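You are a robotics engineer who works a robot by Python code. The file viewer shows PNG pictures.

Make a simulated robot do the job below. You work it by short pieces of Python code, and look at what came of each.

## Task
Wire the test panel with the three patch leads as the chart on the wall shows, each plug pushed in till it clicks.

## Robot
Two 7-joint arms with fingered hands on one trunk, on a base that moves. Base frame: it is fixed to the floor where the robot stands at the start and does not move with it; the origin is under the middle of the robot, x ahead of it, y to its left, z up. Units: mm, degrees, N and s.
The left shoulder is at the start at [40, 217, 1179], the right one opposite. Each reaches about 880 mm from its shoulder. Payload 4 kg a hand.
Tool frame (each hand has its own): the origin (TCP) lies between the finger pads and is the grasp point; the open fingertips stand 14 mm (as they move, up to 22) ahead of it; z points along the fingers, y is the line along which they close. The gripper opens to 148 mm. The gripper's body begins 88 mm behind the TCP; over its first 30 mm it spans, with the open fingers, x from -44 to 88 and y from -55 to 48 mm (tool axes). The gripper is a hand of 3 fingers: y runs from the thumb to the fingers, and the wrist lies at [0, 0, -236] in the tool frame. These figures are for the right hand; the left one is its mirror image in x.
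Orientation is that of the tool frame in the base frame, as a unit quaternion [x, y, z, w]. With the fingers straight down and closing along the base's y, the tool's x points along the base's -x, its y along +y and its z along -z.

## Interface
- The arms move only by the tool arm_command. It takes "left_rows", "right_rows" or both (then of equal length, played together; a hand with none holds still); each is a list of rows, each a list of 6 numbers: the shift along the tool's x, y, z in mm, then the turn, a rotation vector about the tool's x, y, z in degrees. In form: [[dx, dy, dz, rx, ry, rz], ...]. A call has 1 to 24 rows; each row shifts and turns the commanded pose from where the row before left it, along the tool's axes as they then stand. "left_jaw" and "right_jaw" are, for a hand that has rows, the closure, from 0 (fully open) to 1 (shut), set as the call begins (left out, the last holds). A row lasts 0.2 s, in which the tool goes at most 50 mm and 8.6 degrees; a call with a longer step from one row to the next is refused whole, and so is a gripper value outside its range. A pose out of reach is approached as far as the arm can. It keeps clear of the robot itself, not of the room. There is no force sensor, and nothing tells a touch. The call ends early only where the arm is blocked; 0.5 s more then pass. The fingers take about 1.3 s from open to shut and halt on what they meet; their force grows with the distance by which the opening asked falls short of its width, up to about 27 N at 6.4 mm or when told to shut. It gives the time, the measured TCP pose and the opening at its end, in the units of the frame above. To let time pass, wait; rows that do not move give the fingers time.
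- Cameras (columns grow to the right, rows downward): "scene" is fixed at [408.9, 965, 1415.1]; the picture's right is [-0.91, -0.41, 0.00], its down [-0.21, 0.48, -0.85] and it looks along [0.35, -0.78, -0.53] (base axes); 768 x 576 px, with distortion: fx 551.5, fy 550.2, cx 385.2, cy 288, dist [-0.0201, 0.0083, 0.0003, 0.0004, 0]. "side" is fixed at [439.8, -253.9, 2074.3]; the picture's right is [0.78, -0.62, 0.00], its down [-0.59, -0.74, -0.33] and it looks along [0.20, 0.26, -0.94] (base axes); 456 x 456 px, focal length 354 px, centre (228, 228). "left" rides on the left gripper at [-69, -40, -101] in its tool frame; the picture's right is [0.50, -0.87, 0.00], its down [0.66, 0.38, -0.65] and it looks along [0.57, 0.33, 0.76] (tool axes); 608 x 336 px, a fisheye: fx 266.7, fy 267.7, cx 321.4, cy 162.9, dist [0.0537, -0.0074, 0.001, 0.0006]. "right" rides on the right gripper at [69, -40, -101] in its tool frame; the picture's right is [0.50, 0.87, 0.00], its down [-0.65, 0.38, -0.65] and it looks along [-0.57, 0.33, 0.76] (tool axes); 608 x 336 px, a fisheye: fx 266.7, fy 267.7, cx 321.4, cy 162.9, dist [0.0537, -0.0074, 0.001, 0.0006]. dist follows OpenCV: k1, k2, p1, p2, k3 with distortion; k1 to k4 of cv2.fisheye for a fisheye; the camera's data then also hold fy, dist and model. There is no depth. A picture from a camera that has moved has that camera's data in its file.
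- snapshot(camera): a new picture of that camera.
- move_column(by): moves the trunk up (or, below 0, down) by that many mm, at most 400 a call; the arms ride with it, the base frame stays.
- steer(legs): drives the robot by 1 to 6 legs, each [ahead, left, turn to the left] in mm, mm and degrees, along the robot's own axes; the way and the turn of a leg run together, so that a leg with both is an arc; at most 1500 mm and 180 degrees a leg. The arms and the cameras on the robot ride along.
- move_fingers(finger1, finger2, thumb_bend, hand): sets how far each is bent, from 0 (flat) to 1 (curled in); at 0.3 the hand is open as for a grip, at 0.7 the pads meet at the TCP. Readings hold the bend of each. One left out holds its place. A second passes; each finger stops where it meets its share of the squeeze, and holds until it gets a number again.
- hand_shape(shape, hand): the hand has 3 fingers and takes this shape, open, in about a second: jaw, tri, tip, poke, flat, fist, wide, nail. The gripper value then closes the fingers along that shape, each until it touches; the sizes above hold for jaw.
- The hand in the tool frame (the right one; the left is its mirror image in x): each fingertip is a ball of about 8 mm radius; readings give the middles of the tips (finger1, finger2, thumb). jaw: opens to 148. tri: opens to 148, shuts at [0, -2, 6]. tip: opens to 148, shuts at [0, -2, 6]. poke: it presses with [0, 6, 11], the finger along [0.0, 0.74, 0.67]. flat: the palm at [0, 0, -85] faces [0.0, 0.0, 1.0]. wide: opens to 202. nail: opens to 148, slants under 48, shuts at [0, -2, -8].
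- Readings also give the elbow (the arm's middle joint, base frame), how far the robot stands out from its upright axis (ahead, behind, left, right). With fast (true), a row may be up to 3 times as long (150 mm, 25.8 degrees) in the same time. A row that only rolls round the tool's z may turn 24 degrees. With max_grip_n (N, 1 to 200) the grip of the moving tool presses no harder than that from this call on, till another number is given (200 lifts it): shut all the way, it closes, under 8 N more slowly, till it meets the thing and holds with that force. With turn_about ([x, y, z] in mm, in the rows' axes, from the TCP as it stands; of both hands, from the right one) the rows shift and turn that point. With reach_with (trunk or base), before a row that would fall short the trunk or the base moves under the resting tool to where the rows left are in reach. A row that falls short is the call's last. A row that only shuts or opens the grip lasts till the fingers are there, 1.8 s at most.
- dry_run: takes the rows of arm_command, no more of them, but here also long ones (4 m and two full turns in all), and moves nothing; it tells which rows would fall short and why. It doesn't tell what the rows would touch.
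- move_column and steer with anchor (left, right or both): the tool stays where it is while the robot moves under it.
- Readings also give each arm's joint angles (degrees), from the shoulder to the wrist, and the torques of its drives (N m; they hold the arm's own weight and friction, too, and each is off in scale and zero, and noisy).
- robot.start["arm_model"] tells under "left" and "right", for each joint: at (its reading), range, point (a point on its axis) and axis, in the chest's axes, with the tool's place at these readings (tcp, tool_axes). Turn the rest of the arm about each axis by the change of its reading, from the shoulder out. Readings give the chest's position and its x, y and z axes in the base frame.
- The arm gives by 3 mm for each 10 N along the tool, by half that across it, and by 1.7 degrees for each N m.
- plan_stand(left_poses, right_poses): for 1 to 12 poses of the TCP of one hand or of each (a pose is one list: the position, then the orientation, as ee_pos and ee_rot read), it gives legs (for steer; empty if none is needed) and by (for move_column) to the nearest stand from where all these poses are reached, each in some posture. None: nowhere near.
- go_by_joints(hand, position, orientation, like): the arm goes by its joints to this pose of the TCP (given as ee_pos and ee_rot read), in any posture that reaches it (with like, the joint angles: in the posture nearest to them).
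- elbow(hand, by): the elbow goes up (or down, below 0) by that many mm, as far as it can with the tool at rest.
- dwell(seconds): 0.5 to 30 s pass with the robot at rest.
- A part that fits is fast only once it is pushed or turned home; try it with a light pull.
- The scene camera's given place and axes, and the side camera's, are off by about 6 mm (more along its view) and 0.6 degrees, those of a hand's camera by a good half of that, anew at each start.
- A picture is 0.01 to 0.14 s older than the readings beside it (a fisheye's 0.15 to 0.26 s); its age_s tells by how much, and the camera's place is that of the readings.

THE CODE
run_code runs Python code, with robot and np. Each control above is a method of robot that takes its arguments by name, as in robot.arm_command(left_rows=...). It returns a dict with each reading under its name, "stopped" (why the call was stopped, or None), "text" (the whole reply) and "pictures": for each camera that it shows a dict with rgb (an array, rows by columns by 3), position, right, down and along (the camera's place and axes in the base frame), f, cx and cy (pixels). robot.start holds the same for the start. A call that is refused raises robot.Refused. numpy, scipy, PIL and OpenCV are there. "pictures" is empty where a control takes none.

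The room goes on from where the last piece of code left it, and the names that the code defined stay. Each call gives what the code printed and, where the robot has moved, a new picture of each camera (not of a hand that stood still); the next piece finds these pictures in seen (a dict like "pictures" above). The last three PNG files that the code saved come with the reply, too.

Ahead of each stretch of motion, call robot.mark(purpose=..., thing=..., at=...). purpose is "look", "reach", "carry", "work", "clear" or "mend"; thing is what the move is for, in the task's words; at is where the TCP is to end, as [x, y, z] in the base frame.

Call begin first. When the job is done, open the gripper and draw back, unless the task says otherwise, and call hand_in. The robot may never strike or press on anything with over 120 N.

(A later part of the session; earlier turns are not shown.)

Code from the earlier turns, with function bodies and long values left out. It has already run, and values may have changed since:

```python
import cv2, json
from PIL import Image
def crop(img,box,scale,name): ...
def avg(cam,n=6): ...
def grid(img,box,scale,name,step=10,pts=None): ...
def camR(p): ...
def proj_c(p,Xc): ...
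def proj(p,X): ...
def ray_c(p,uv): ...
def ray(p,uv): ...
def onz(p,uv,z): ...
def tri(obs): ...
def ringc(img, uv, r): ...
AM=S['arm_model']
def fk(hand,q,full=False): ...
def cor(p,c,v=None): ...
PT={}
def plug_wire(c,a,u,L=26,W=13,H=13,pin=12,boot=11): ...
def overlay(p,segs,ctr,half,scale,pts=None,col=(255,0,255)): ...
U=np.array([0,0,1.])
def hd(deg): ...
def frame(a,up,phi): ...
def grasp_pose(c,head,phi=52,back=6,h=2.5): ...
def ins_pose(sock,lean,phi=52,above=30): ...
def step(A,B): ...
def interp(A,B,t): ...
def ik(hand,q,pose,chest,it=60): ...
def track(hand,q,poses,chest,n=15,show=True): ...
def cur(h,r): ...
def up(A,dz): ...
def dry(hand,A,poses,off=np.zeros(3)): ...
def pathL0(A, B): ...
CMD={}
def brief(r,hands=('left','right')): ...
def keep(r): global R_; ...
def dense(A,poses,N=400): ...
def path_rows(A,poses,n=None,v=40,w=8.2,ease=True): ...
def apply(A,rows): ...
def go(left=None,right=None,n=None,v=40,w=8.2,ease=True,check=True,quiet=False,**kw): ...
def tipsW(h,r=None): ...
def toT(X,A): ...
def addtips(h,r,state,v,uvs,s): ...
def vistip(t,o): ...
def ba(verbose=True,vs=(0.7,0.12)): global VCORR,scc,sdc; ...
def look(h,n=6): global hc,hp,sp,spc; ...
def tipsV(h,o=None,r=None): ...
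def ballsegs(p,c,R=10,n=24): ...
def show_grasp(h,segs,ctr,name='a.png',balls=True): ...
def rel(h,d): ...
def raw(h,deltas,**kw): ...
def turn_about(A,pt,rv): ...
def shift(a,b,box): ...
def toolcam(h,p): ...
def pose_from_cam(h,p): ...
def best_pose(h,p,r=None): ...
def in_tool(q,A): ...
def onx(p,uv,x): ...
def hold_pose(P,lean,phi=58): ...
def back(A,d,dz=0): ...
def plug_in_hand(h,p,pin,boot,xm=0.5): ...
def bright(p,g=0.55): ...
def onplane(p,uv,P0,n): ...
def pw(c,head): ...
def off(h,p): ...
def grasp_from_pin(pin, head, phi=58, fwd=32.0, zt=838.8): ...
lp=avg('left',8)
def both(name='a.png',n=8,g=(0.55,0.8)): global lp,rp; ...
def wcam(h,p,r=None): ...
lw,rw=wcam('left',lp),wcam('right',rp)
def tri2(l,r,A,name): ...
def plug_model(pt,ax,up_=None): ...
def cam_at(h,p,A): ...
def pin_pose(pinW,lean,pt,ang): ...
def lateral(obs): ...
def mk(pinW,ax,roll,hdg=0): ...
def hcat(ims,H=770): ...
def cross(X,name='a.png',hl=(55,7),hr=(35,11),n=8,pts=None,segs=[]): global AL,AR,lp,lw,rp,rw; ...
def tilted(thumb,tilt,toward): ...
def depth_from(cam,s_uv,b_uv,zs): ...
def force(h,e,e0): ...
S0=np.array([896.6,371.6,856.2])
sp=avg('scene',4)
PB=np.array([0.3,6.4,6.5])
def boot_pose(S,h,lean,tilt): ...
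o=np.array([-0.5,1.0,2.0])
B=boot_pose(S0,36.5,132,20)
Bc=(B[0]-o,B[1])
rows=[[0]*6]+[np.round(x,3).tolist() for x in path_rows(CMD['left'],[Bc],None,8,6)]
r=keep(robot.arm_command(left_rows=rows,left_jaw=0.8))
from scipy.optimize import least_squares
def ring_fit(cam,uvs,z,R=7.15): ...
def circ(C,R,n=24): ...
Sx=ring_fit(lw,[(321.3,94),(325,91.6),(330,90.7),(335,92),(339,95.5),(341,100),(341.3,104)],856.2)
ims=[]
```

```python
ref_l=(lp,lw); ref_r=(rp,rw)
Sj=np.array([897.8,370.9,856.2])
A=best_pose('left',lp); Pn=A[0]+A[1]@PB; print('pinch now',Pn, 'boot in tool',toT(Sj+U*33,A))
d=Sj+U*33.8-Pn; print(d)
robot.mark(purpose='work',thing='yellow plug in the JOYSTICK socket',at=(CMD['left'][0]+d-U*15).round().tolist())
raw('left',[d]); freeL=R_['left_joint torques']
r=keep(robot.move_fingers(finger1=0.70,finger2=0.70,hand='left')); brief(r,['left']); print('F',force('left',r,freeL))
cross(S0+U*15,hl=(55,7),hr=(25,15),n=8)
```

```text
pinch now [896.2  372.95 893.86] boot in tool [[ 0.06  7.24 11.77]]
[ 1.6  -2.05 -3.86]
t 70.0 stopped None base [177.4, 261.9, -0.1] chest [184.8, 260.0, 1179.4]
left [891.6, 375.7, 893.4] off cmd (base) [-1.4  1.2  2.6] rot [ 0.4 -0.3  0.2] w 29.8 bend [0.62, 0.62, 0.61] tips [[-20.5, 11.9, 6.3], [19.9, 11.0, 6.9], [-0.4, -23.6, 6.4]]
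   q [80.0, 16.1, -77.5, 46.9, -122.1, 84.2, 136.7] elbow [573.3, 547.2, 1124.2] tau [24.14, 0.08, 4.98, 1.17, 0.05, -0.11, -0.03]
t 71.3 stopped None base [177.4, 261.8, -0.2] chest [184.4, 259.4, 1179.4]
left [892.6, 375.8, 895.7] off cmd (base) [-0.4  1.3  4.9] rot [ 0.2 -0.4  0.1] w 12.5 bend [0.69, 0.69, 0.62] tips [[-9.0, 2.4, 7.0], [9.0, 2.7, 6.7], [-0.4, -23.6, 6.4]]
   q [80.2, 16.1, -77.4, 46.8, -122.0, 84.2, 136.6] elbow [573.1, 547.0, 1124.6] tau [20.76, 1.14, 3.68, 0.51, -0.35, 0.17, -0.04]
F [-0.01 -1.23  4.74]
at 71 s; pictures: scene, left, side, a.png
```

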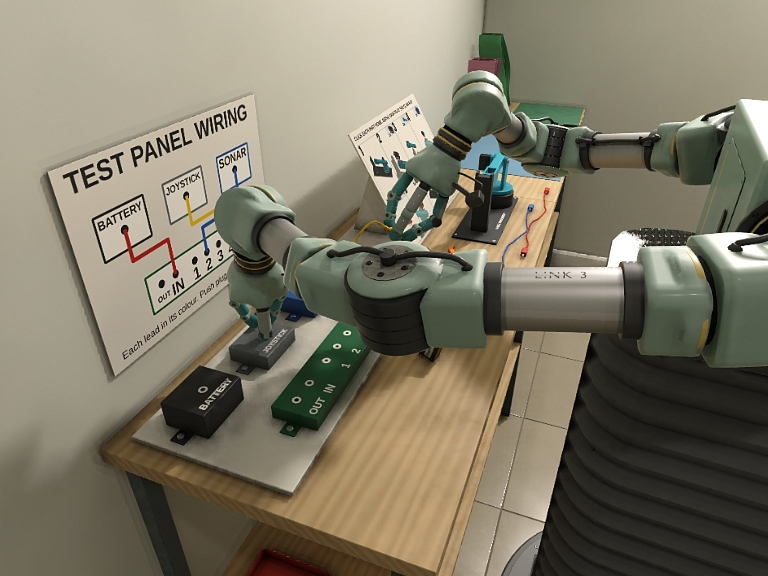

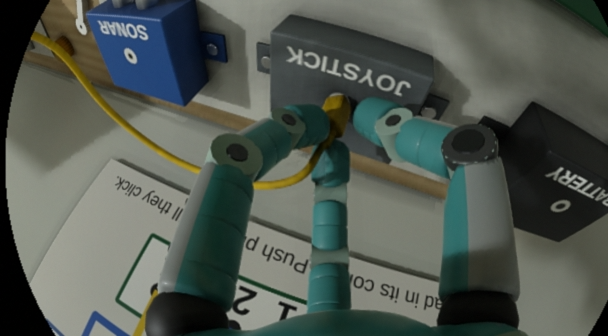

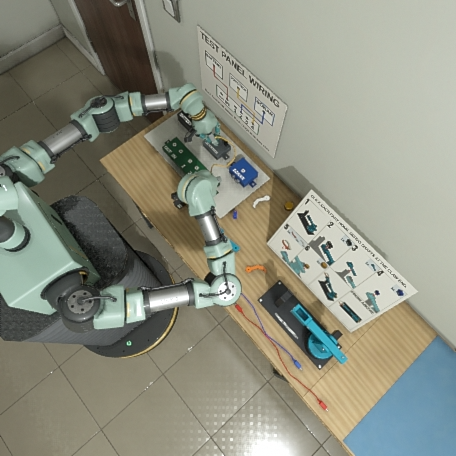

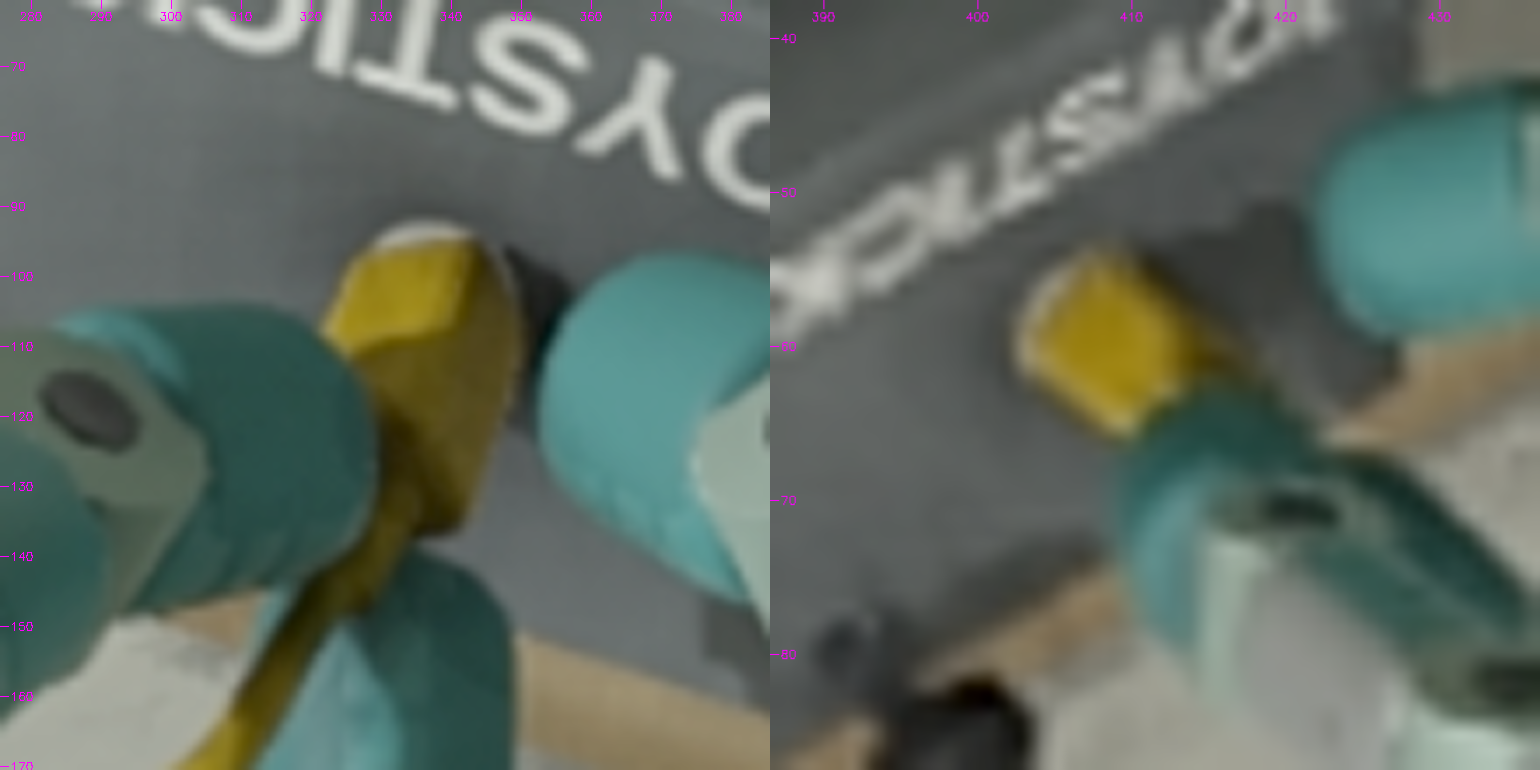

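```python
r=raw('left',[(0,0,-3),(0,0,-4),(0,0,-4)]); print('F',force('left',r,freeL))
cross(S0+U*15,hl=(55,7),hr=(25,15),n=8); print(off('left',lp), best_pose('left',lp)[0])
```

```text
t 72.5 stopped None base [177.4, 261.9, -0.1] chest [181.8, 258.7, 1179.3]
left [891.4, 375.5, 892.9] off cmd (base) [-1.6  1.  13.1] rot [-0.  -0.9  0. ] w 14.6 bend [0.69, 0.68, 0.62] tips [[-9.4, 5.0, 6.7], [9.1, 5.6, 6.6], [-0.4, -23.6, 6.4]]
   q [79.7, 15.8, -77.2, 46.2, -121.8, 83.5, 136.3] elbow [577.0, 547.6, 1121.1] tau [13.07, 1.18, 0.53, -0.51, -0.79, 0.61, -0.04]
F [-1.25 -0.94 16.72]
[-0.84  1.   12.9 ] [892.12 375.47 892.66]
at 72 s; pictures: scene, side, a.png
```

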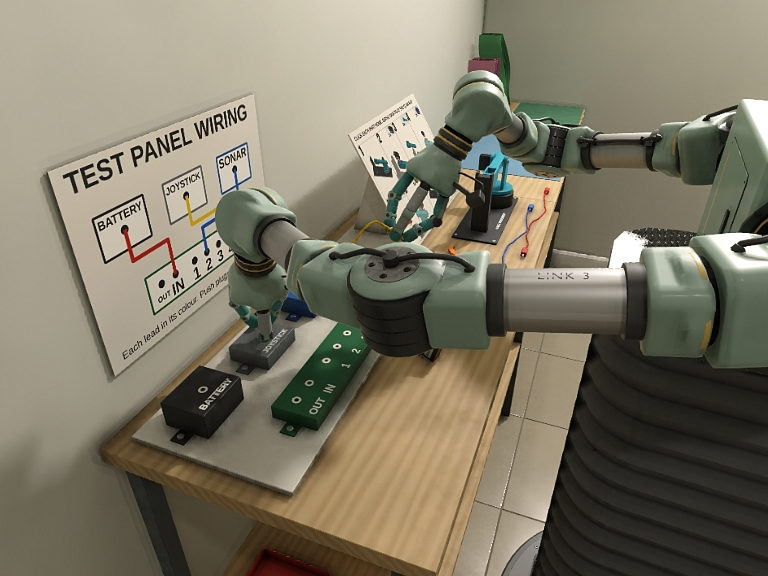

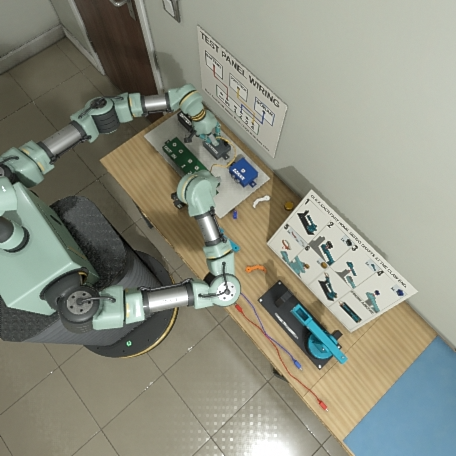

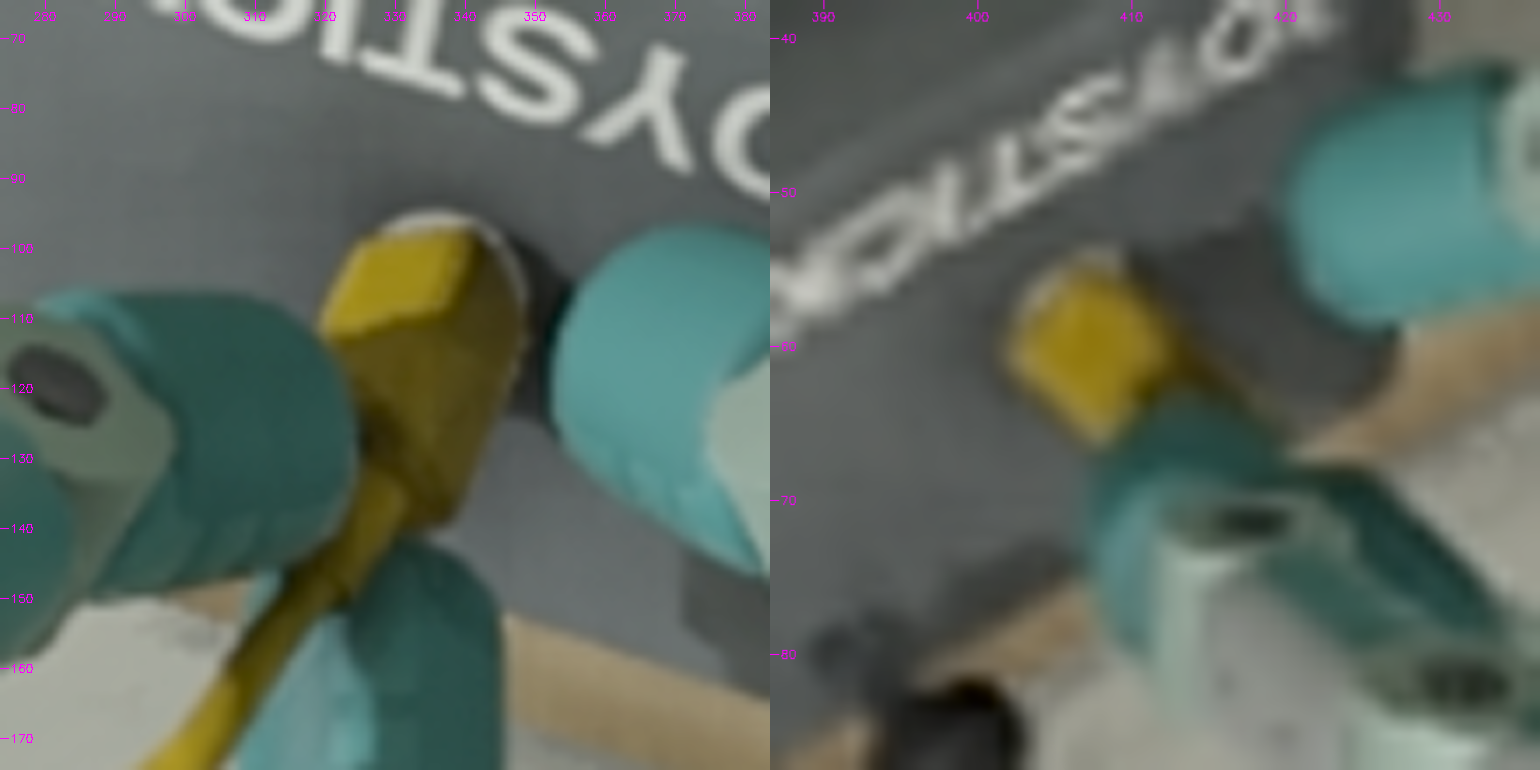

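```python
p17=(lp,rp)
r=raw('left',[(0,0,-4),(0,0,-4),(0,0,-3)]); print('F',force('left',r,freeL))
cross(S0+U*15,hl=(55,7),hr=(25,15),n=8); print(off('left',lp), best_pose('left',lp)[0])
```

```text
t 73.7 stopped None base [177.4, 261.9, -0.1] chest [179.4, 261.7, 1179.4]
left [892.7, 375.5, 892.1] off cmd (base) [-0.3  1.  23.3] rot [-0.5 -1.5  0.1] w 15.9 bend [0.68, 0.69, 0.62] tips [[-10.1, 5.6, 6.3], [8.3, 6.4, 6.7], [-0.4, -23.6, 6.4]]
   q [79.3, 15.6, -76.8, 45.4, -121.7, 82.5, 136.0] elbow [574.9, 546.8, 1118.6] tau [0.68, -0.36, -3.83, -0.85, -0.56, 1.42, -0.03]
F [-2.11  2.64 35.06]
[-0.39  1.04 22.54] [892.57 375.5  891.3 ]
at 74 s; pictures: scene, side, a.png
```

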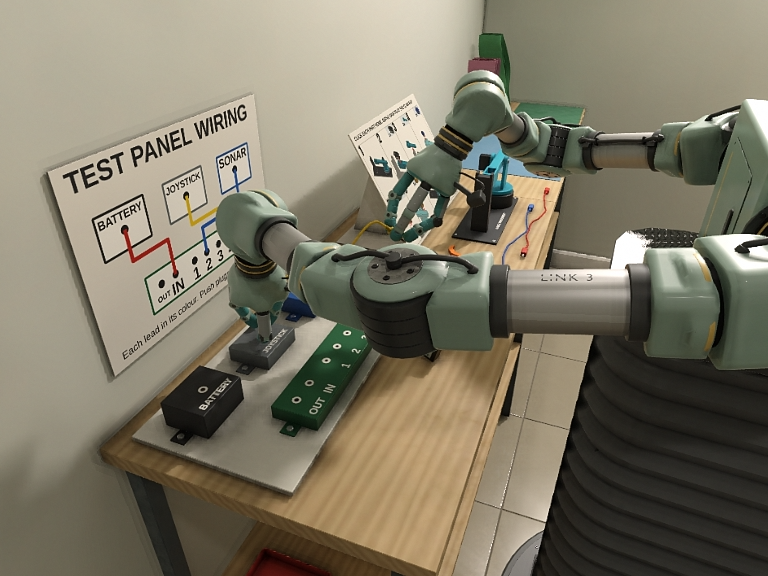

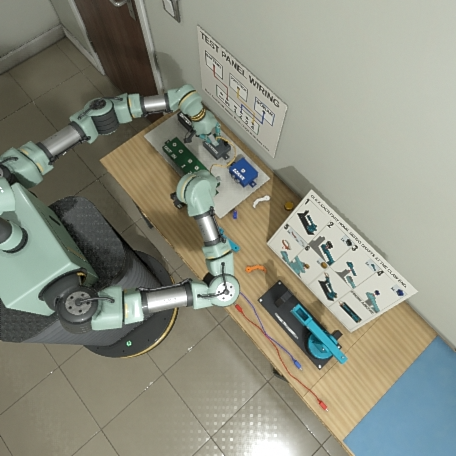

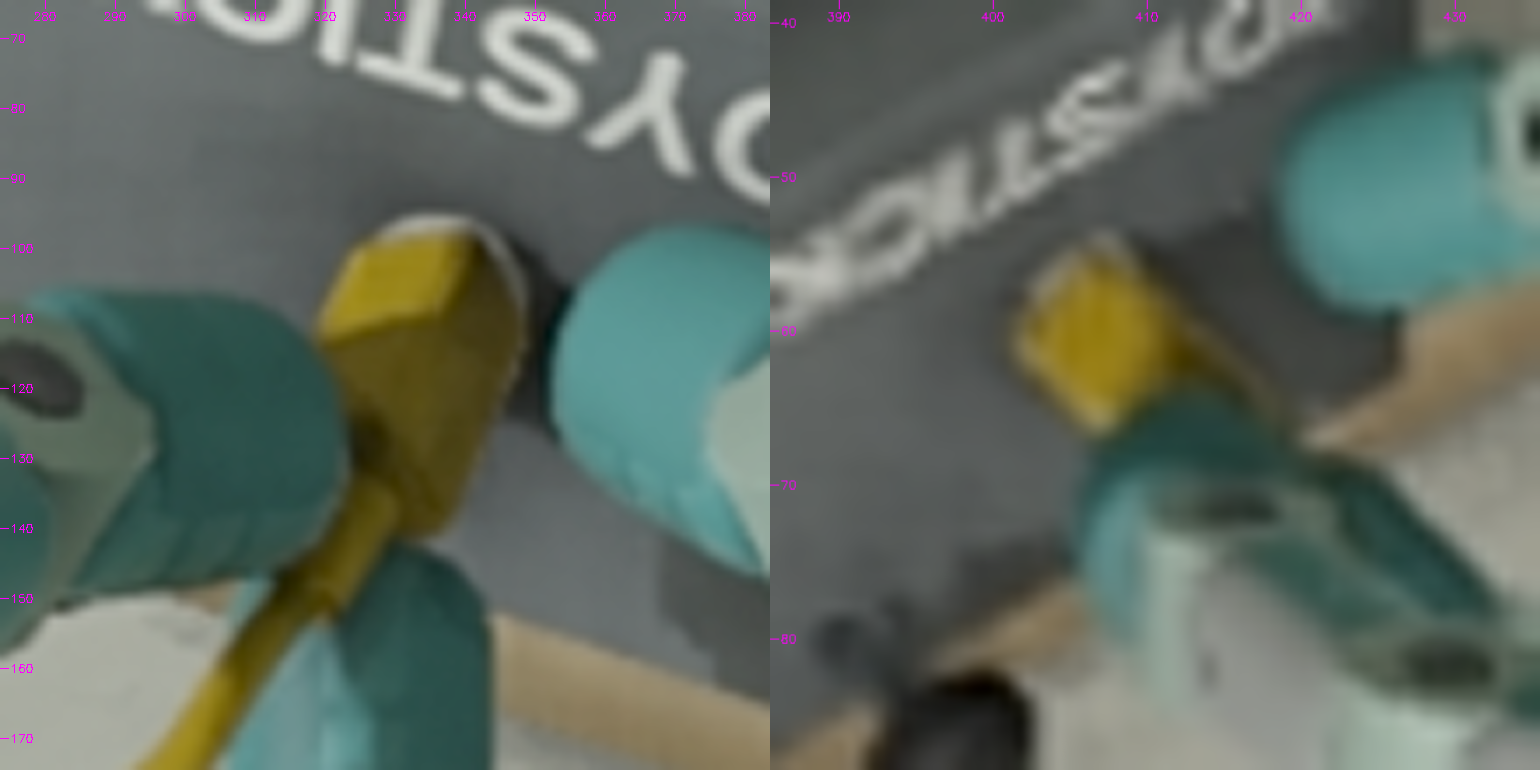

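```python
robot.mark(purpose='work',thing='yellow plug in the JOYSTICK socket (light pull)',at=(CMD['left'][0]+U*12).round().tolist())
raw('left',[(0,0,9),(0,0,11)])
r=raw('left',[(0,0,0),(0,0,-6),(0,0,-7)],left_jaw=0.83); freeL=r['left_joint torques']
r=keep(robot.move_fingers(finger1=0.70,finger2=0.70,hand='left')); brief(r,['left']); print('F',force('left',r,freeL))
cross(S0+U*15,hl=(55,7),hr=(25,15),n=6,name='b.png'); p0=(lp,rp); print(best_pose('left',lp)[0])
r=raw('left',[(0,0,2.5),(0,0,2.5)]); print('F',force('left',r,freeL))
cross(S0+U*15,hl=(55,7),hr=(25,15),n=6); print(off('left',lp), best_pose('left',lp)[0])
```

```text
t 74.7 stopped None base [177.5, 261.8, -0.2] chest [184.8, 258.3, 1178.1]
left [892.5, 374.2, 893.5] off cmd (base) [-0.5 -0.3  4.7] rot [-0.  -0.5 -0. ] w 14.5 bend [0.69, 0.68, 0.62] tips [[-9.2, 4.4, 5.2], [9.8, 4.6, 6.4], [-0.4, -23.6, 6.4]]
   q [80.0, 16.0, -77.5, 46.7, -121.8, 84.0, 136.6] elbow [576.4, 547.3, 1122.6] tau [21.0, 1.5, 3.58, 0.74, -0.67, -0.08, 0.02]
t 75.8 stopped None base [177.4, 261.9, -0.1] chest [184.9, 259.6, 1178.1]
left [891.1, 375.0, 878.5] off cmd (base) [-1.9  0.5  2.7] rot [ 0.3 -0.4  0.1] w 26.9 bend [0.63, 0.63, 0.63] tips [[-18.2, 11.2, 4.8], [18.3, 10.1, 6.0], [0.9, -19.9, 5.1]]
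   q [78.7, 15.6, -77.5, 45.8, -122.0, 82.7, 136.6] elbow [574.2, 544.6, 1117.5] tau [22.47, -0.1, 4.81, 1.67, -0.06, -0.23, 0.04]
t 76.8 stopped None base [177.4, 261.9, -0.2] chest [184.4, 259.3, 1178.1]
left [892.8, 374.9, 878.4] off cmd (base) [-0.2  0.4  2.6] rot [ 0.2 -0.4  0.1] w 13.6 bend [0.66, 0.66, 0.63] tips [[-12.0, 5.7, 9.6], [11.8, 4.3, 9.0], [0.1, -19.6, 6.4]]
   q [78.8, 15.5, -77.4, 45.7, -122.0, 82.6, 136.5] elbow [574.2, 544.6, 1117.5] tau [20.41, 0.6, 3.72, 0.88, -0.13, 0.28, -0.04]
F [ 1.79 -1.36  2.41]
[892.76 374.94 879.33]
t 77.5 stopped None base [177.4, 261.8, -0.2] chest [186.0, 259.7, 1178.8]
left [890.9, 374.6, 881.3] off cmd (base) [-2.1  0.1  0.5] rot [ 0.2 -0.2  0.1] w 13.5 bend [0.66, 0.66, 0.63] tips [[-12.0, 5.7, 9.6], [11.8, 4.3, 9.0], [0.1, -19.6, 6.4]]
   q [79.0, 15.6, -77.5, 46.0, -122.0, 83.0, 136.6] elbow [577.1, 547.0, 1119.2] tau [25.27, 1.55, 4.69, 1.6, -0.17, 0.14, 0.07]
F [ 3.16 -3.01 -4.85]
[-1.03  0.49  0.59] [891.93 374.95 881.34]
at 78 s; pictures: scene, left, side, b.png, a.png
```

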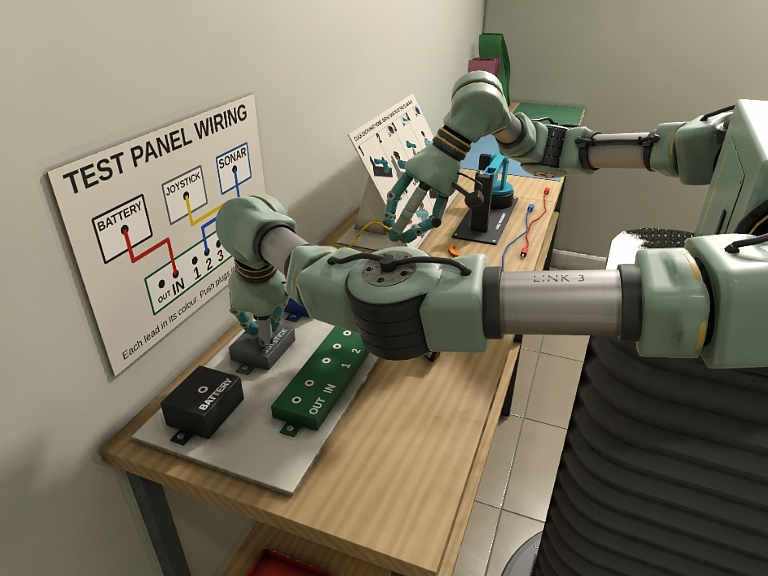

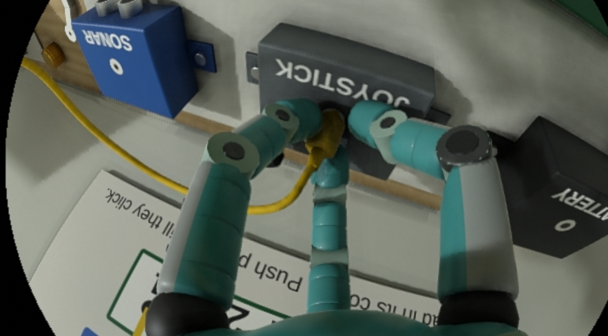

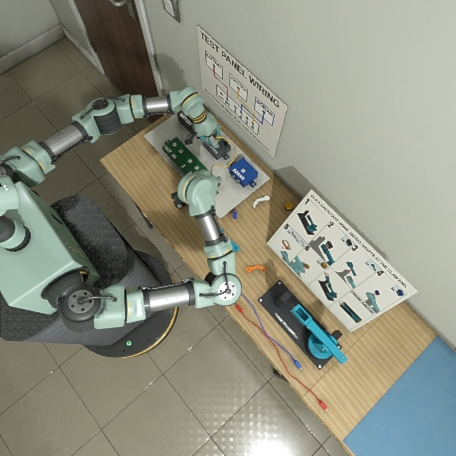

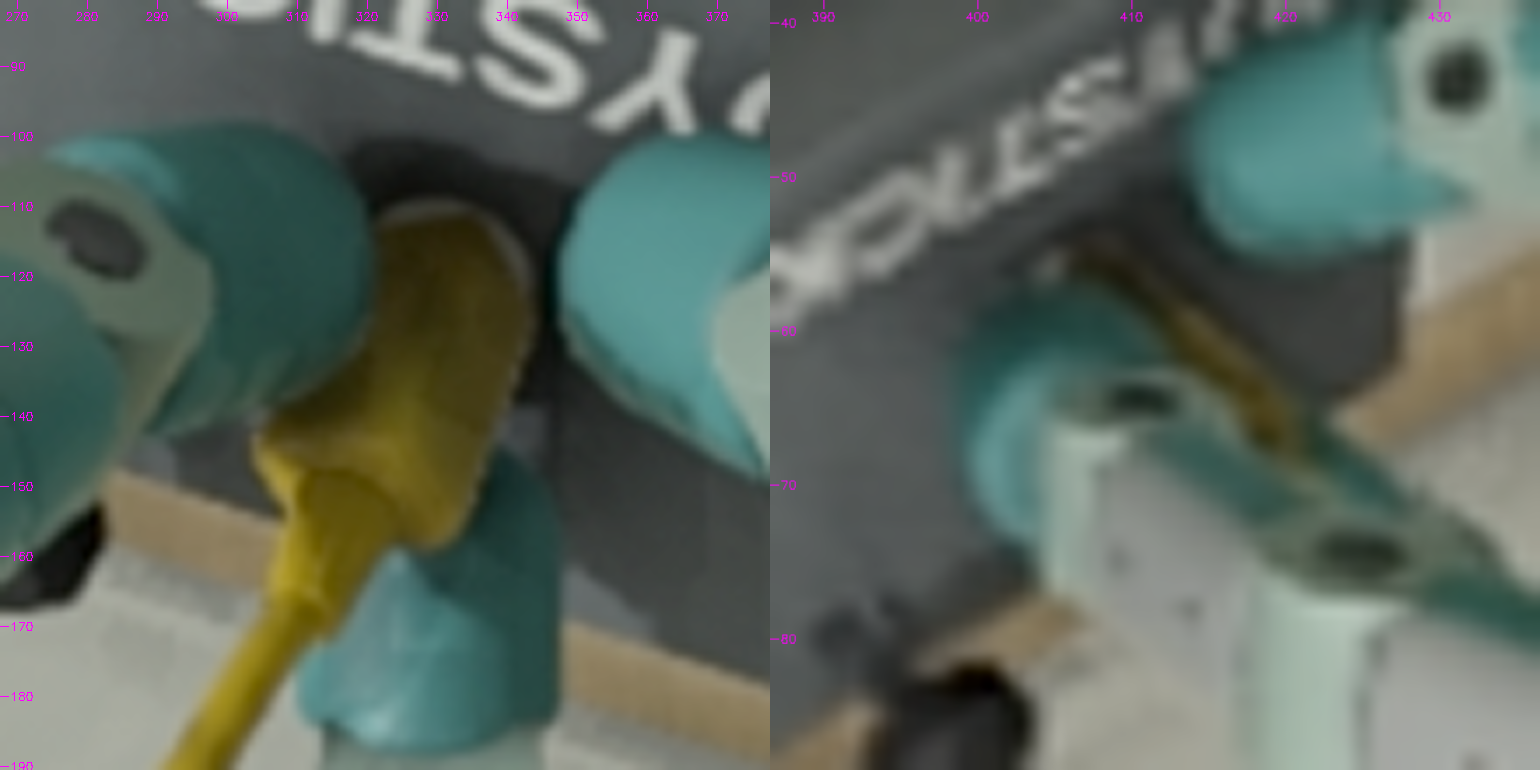

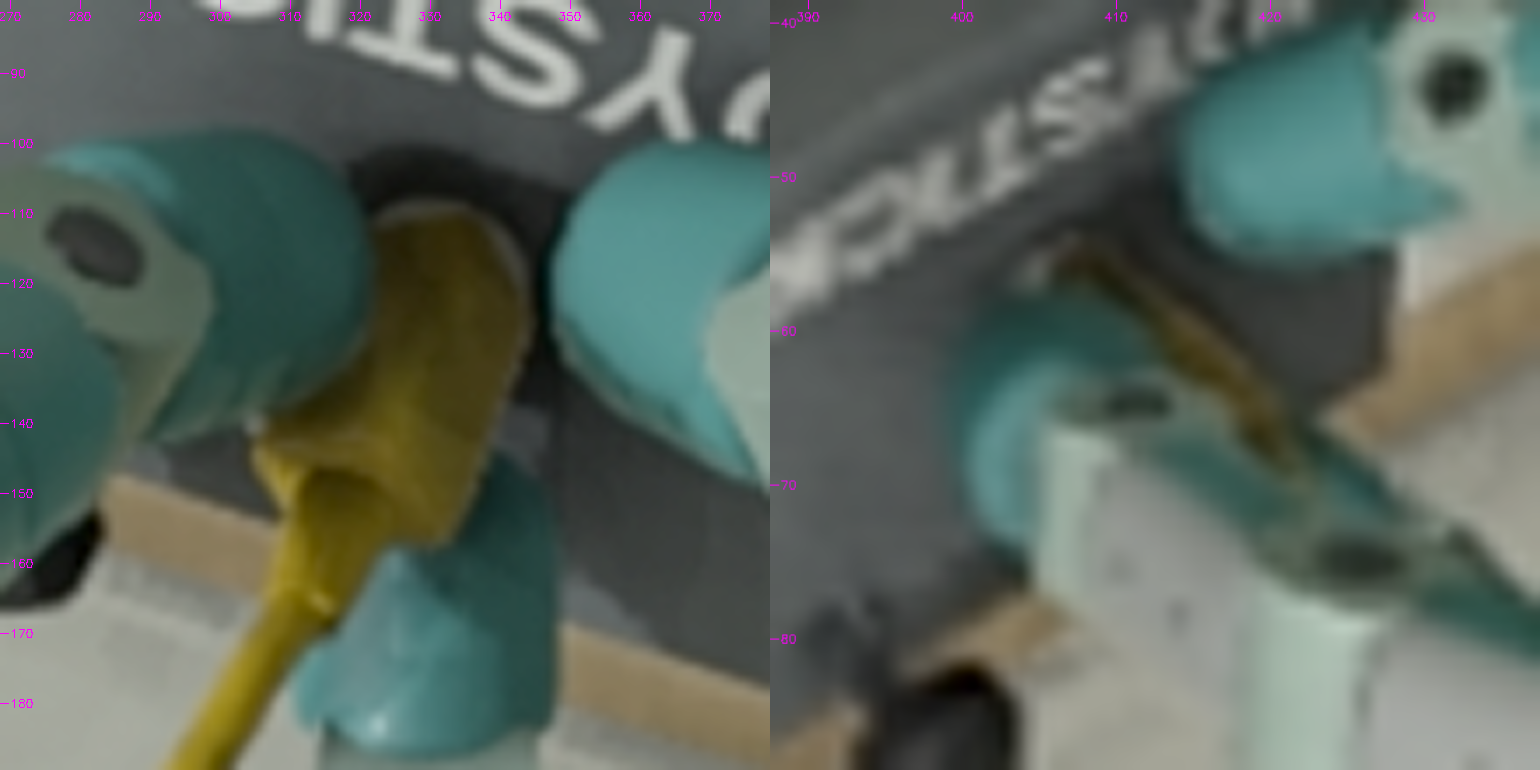

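```python
r=raw('left',[(0,0,2.2)]); print('F',force('left',r,freeL))
cross(S0+U*15,hl=(55,7),hr=(25,15),n=6); print(off('left',lp), best_pose('left',lp)[0])
```

```text
t 78.0 stopped None base [177.4, 261.9, -0.1] chest [186.3, 259.8, 1178.8]
left [892.1, 375.7, 882.5] off cmd (base) [-0.9  1.2 -0.5] rot [ 0.4 -0.1  0.3] w 13.6 bend [0.65, 0.66, 0.63] tips [[-12.6, 5.0, 9.6], [11.8, 4.3, 9.0], [0.1, -19.6, 6.4]]
   q [79.1, 15.8, -77.6, 46.3, -122.1, 83.2, 136.8] elbow [573.0, 545.7, 1118.6] tau [27.23, 1.74, 5.73, 1.7, 0.0, -0.11, 0.08]
F [ 2.95 -2.95 -7.92]
[-0.16  0.9  -1.1 ] [892.8  375.37 881.85]
at 78 s; pictures: scene, side, a.png
```

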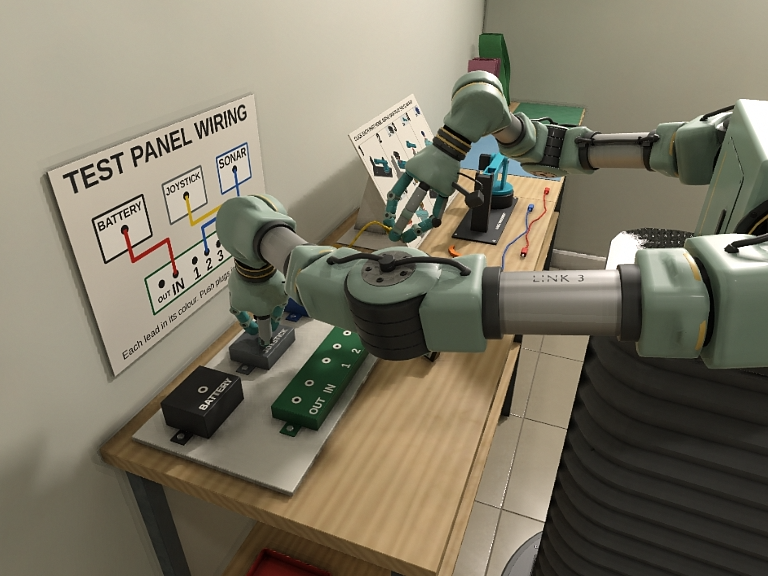

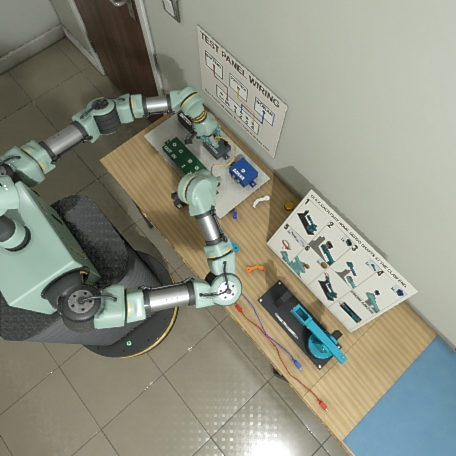

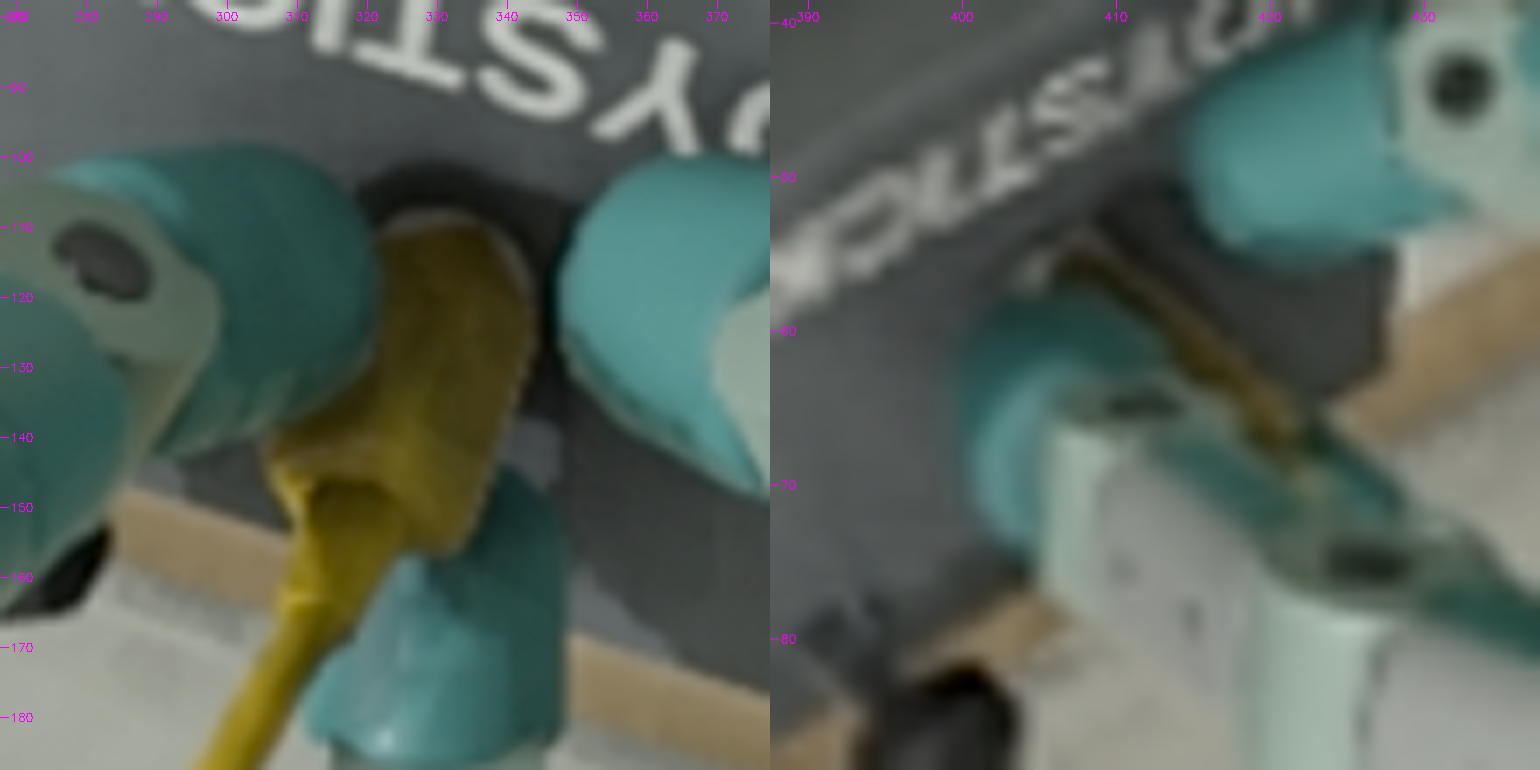

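```python
print(np.array(AM['right']['range']).tolist(), np.array(AM['left']['range']).tolist())
Image.fromarray(grid(bright(rp,0.8)['rgb'],(270,90,410,200),9,None)).save('a.png')
S4=np.array(PT['4']) if '4' in PT else None; print(PT.keys())
ch=np.array(R_['chest position']); qR=R_['right_joint angles']; qL=R_['left_joint angles']
for hdg in (-60,-45,-30,-15,0):
    G=grasp_pose(np.array([752,262,858.]),hdg,58,4,2)
    print('heading',hdg); 
    q=track('right',qR,[up(G,100),G],ch)
    q=track('right',q,[hold_pose([775,260,960],-90,58)],ch)
```

```text
[[-66.0, 170.0], [-23.0, 147.0], [-147.0, 147.0], [2.0, 144.0], [-164.0, 164.0], [-164.0, 164.0], [-172.0, 172.0]] [[-66.0, 170.0], [-23.0, 147.0], [-147.0, 147.0], [2.0, 144.0], [-164.0, 164.0], [-164.0, 164.0], [-172.0, 172.0]]
dict_keys(['1', '2', '3', '4', 'bL', 'bR', 'bat', 'in', 'joy', 'orange', 'out', 'plateFR', 'rL', 'rR', 'screw', 'screw2', 'son', 'tealhole', 'yL', 'yR', 'cap1', 'cap2', 'ear', 'plateFL', 'stripFL', 'tabFL'])
heading -60
right [749. 268. 972.] q [  99.  -23. -126.   60. -148.  132.   90.] err 0.3 worst 0.3 elbow [ 547.  209. 1216.] wrist [ 649.  441. 1097.]
right [749. 268. 872.] q [  82.  -23. -124.   49. -164.  132.   88.] err 7.1 worst 7.1 elbow [ 542.  210. 1118.] wrist [653. 436. 996.]
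right [775. 248. 963.] q [  63.    9.  -33.   71. -158.  127.   88.] err 0.0 worst 0.0 elbow [ 556.    4. 1036.] wrist [ 775.  123. 1163.]
heading -45
right [747. 267. 972.] q [ 109.  -22. -134.   80. -133.  109.  107.] err 0.0 worst 0.1 elbow [ 541.  199. 1270.] wrist [ 606.  408. 1097.]
right [747. 267. 872.] q [  94.  -23. -137.   71. -143.  110.  110.] err 0.1 worst 0.1 elbow [ 551.  204. 1180.] wrist [606. 408. 997.]
right [775. 248. 963.] q [ 90.  22. -94.  71. -86.  74. 112.] err 0.0 worst 0.0 elbow [ 571.  -67. 1180.] wrist [ 775.  123. 1163.]
heading -30
right [746. 265. 972.] q [ 113.  -17. -134.   95. -140.  100.  114.] err 0.0 worst 0.2 elbow [ 545.  172. 1297.] wrist [ 573.  365. 1097.]
right [746. 265. 872.] q [  99.  -19. -140.   87. -149.  100.  118.] err 0.1 worst 0.1 elbow [ 559.  184. 1209.] wrist [573. 365. 997.]
right [775. 248. 963.] q [ 89.  22. -92.  71. -89.  76. 112.] err 0.0 worst 0.0 elbow [ 570.  -67. 1174.] wrist [ 775.  123. 1163.]
heading -15
right [745. 264. 972.] q [ 116.  -12. -136.  107. -151.   91.  119.] err 0.0 worst 0.3 elbow [ 547.  142. 1316.] wrist [ 552.  315. 1097.]
right [745. 264. 872.] q [ 102.  -16. -144.  100. -159.   93.  124.] err 0.1 worst 0.1 elbow [ 565.  161. 1229.] wrist [552. 315. 997.]
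right [775. 248. 963.] q [ 90.  22. -93.  71. -87.  75. 112.] err 0.0 worst 0.0 elbow [ 571.  -67. 1178.] wrist [ 775.  123. 1163.]
heading 0
right [745. 262. 972.] q [ 119.   -8. -141.  116. -163.   81.  125.] err 0.0 worst 0.3 elbow [ 547.  113. 1333.] wrist [ 545.  262. 1097.]
right [745. 262. 872.] q [ 107.  -15. -147.  108. -164.   82.  134.] err 32.7 worst 32.7 elbow [ 562.  156. 1256.] wrist [ 536.  284. 1009.]
right [775. 248. 963.] q [  96.   21. -107.   71.  -72.   66.  110.] err 0.0 worst 0.0 elbow [ 571.  -61. 1212.] wrist [ 775.  123. 1163.]
at 78 s; pictures: a.png
```

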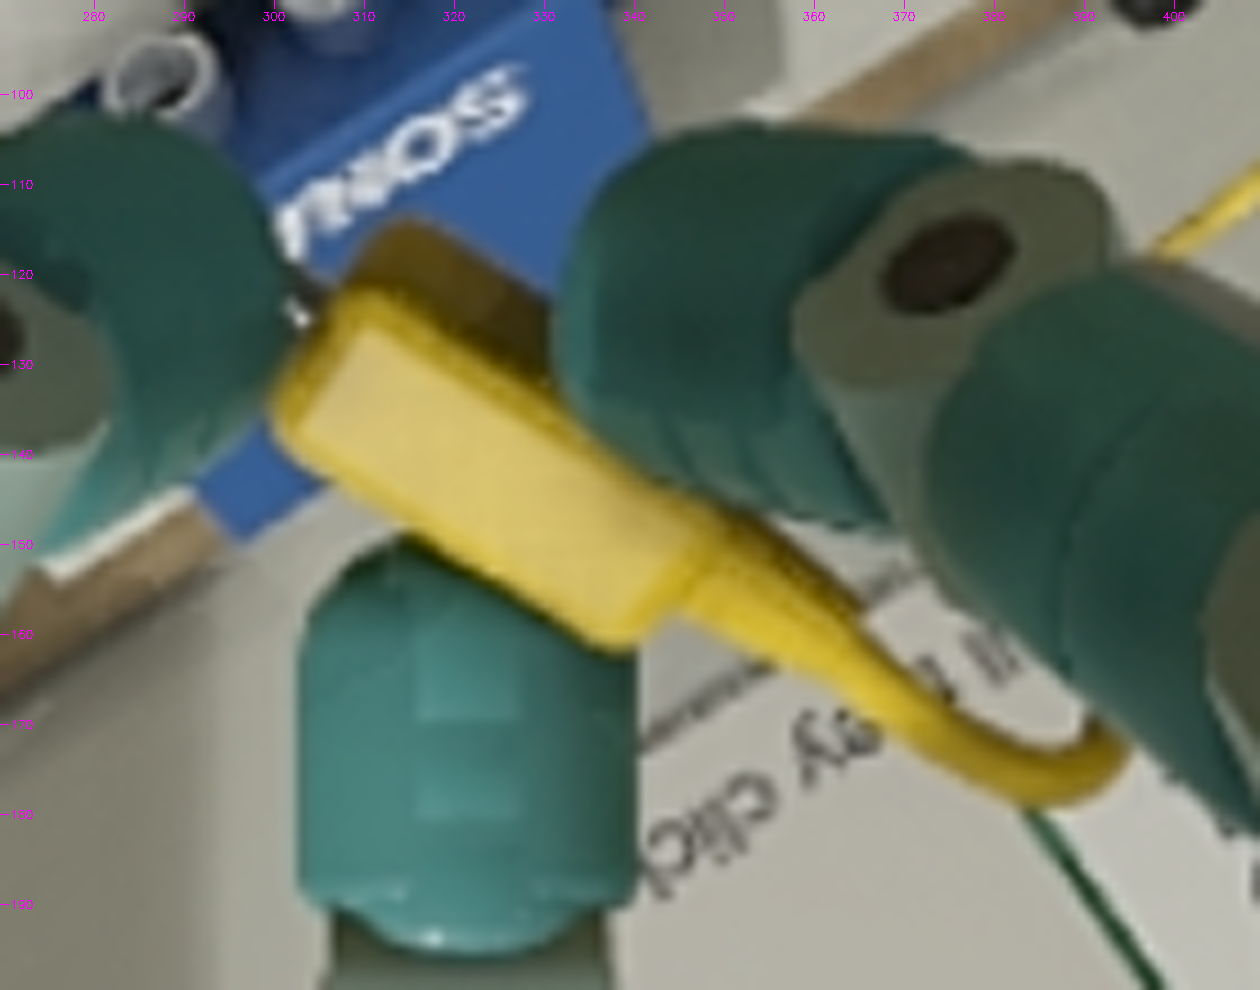

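```python
import itertools
def sil_pts(c,ax,n,L=24.5,W=12,rr=1.8):
    s=np.cross(n,ax); P=[]
    for a,b,d in itertools.product((-1,1),repeat=3): P.append(c+ax*a*(L/2-rr)+n*b*(W/2-rr)+s*d*(W/2-rr))
    return np.array(P)
def sil(cam,c,ax,n,L=24.5,W=12,rr=1.8):
    C=sil_pts(c,ax,n,L,W,rr); out=[]
    for p in C:
        d=p-cam['position']; d/=np.linalg.norm(d); e1=np.cross(d,[0.3,0.5,0.8]); e1/=np.linalg.norm(e1); e2=np.cross(d,e1)
        out+= [p+rr*(np.cos(t)*e1+np.sin(t)*e2) for t in np.linspace(0,2*np.pi,24,endpoint=False)]
    uv=proj(cam,np.array(out)).astype(np.float32); return cv2.convexHull(uv)[:,0]
def sil_res(h,uvs): return np.array([cv2.pointPolygonTest(h.reshape(-1,1,2),(float(u),float(v)),True) for u,v in uvs])
def draw_sil(cam,hulls,segs,ctr,half,scale):
    u=proj(cam,ctr)[0]; H,W=cam['rgb'].shape[:2]
    x0=int(np.clip(u[0]-half,0,W-2*half)); y0=int(np.clip(u[1]-half,0,H-2*half))
    c=overlay(cam,segs,ctr,half,scale)
    for h in hulls: cv2.polylines(c,[np.round((h-[x0,y0]+0.5)*scale*4).astype(np.int32)],True,(0,255,255),1,cv2.LINE_AA,2)
    return c
tc=toolcam('right',bright(rp,0.8))
E=[(300,135),(303,128),(308,120),(312,114.7),(316,113.8),(322,117),(329,121.5),(303,140.5),(312,146.5),(322,153),(332,159.7),(338,162),(341.5,160),(347,145)]
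def axn(t): t=np.radians(t); return np.array([0,-np.sin(t),np.cos(t)]),np.array([0,-np.cos(t),-np.sin(t)])
f=lambda x: sil_res(sil(tc,np.array([0.3,x[0],x[1]]),*axn(x[2]),x[3],x[4]),E)
s=least_squares(f,[2,6,80,24.5,12],diff_step=1e-2); print(s.x.round(2),s.fun.round(2))
c=np.array([0.3,s.x[0],s.x[1]]); ax,n=axn(s.x[2])
Image.fromarray(draw_sil(tc,[sil(tc,c,ax,n,s.x[3],s.x[4])],[(c+ax*27.5,c-ax*23)],c,55,9)).save('a.png')
P=np.array([0.3,6.2,7.8]); print('pinch behind centre',(c-P)@ax,'above axis',(P-c)@n)
```

```text
[ 1.05 10.25 73.54 24.19 12.15] [ 0.94 -0.22 -0.38 -0.36  0.24 -0.3  -0.5   0.01  0.01  0.14  0.11 -0.67 -1.84  2.45]
pinch behind centre 5.631016013705678 above axis 0.890931025737319
at 78 s; pictures: a.png
```

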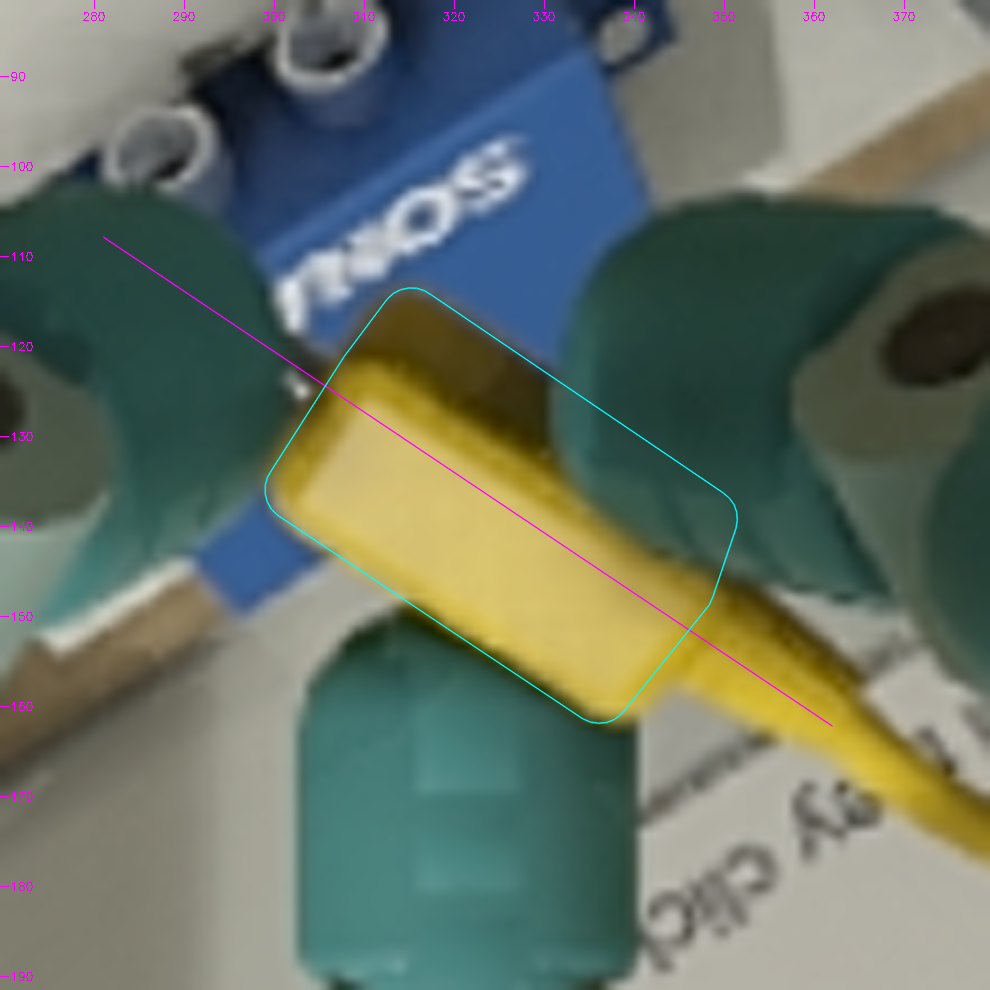

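```python
spc=cor(sp,'scene')
for u in [(637,840),(545,812),(697,621),(770,634)]: print(onz(spc,(np.array(u)+0.5)/2-0.5,852).round(1))
S4=np.array(PT['4']); print(S4)
for P,th,ti in [((790,440,975),100,20),((780,430,970),80,22),((770,420,965),70,25),((770,420,965),60,25),((780,400,960),60,30)]:
    A=(np.array(P,float),frame(-U,hd(th),90-ti)); c=cam_at('left',lp,A); d=S4-c['position']
    print(P,th,ti,'px',proj(c,np.array([S4,S4+U*40])).round().tolist(),'dist %.0f elev %.0f head %.0f'%(np.linalg.norm(d),np.degrees(np.arcsin(-d[2]/np.linalg.norm(d))),np.degrees(np.arctan2(d[1],d[0]))))
    track('left',qL,[A],ch)
```

```text
[717.5 500.1 852. ]
[792.2 502.9 852. ]
[804.7 236.2 852. ]
[735.2 228.2 852. ]
[777.51 258.78 851.96]
(790, 440, 975) 100 20 px [[210.0, 69.0], [189.0, 90.0]] dist 322 elev 40 head -74
left [790. 440. 975.] q [  87.   35.  -80.   73. -111.   98.  107.] err 0.1 worst 0.3 elbow [ 538.  662. 1167.] wrist [ 776.  519. 1196.]
(780, 430, 970) 80 22 px [[254.0, 112.0], [237.0, 135.0]] dist 327 elev 37 head -78
left [780. 430. 970.] q [  87.   32.  -83.   66. -107.  103.   81.] err 0.2 worst 0.3 elbow [ 547.  645. 1169.] wrist [ 795.  517. 1188.]
(770, 420, 965) 70 25 px [[287.0, 127.0], [271.0, 151.0]] dist 323 elev 36 head -80
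left [770. 420. 965.] q [  87.   30.  -84.   62. -104.  107.   68.] err 0.3 worst 0.3 elbow [ 552.  634. 1166.] wrist [ 804.  514. 1179.]
(770, 420, 965) 60 25 px [[306.0, 140.0], [292.0, 165.0]] dist 325 elev 36 head -84
left [770. 420. 965.] q [  89.   26.  -87.   55. -104.  112.   53.] err 0.0 worst 0.0 elbow [ 562.  613. 1174.] wrist [ 820.  506. 1179.]
(780, 400, 960) 60 30 px [[313.0, 123.0], [296.0, 149.0]] dist 305 elev 36 head -86
left [780. 400. 960.] q [  87.   22.  -86.   45. -102.  115.   46.] err 0.0 worst 0.0 elbow [ 572.  584. 1165.] wrist [ 839.  502. 1164.]
at 78 s; pictures: none, as the robot has not moved
```

```python
W=(np.array([780,440,972.]),frame(-U,hd(72),90-24))
robot.mark(purpose='clear',thing='yellow plug in the JOYSTICK socket',at=W[0].tolist())
A0=CMD['left']
rows=[[0]*6,step(A0,up(A0,4)).round(3).tolist()]; A1=apply(A0,rows)
rows+=[np.round(x,3).tolist() for x in path_rows(A1,[(A1[0]+[-4,6,45],A1[1]),(A1[0]+[-20,20,85],interp(A1,W,0.15)[1]),W],None,28,8.2)]
print(len(rows),robot.dry_run(left_rows=rows)['text'])
r=keep(robot.arm_command(left_rows=rows,left_jaw=0.3)); CMD['left']=apply(A0,rows); brief(r)
```

```text
13 every row is in reach
left fingertips at the last pose, as now bent (base frame): [[764.0, 437.0, 967.0], [787.0, 429.0, 968.0], [783.0, 456.0, 960.0]]
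t 83.1 stopped None base [177.4, 261.9, -0.1] chest [185.1, 261.0, 1178.9]
left [778.5, 440.6, 974.2] off cmd (base) [-1.5  0.6  2.2] rot [ 0.1 -0.4  0.2] w 105.1 bend [0.42, 0.42, 0.41] tips [[-51.6, 29.6, 6.2], [52.0, 29.7, 6.2], [-0.9, -59.8, 6.8]]
   q [88.8, 32.2, -84.3, 62.2, -104.4, 107.2, 68.6] elbow [544.5, 644.1, 1177.1] tau [21.42, -0.09, 5.9, 0.29, 0.22, 0.25, -0.04]
right [725.0, 194.1, 1014.7] off cmd (base) [-0.8  1.8  1.8] rot [ 0.2 -0.2  0. ] w 14.6 bend [0.66, 0.66, 0.63] tips [[12.5, 6.7, 8.0], [-12.0, 5.7, 7.6], [0.4, -20.9, 5.8]]
   q [70.5, 29.7, -55.0, 112.7, -152.1, 111.9, 173.9] elbow [534.8, -114.6, 1084.5] tau [17.99, 1.39, 6.74, 1.64, -0.09, -0.38, -0.09]
at 83 s; pictures: scene, left, side
```

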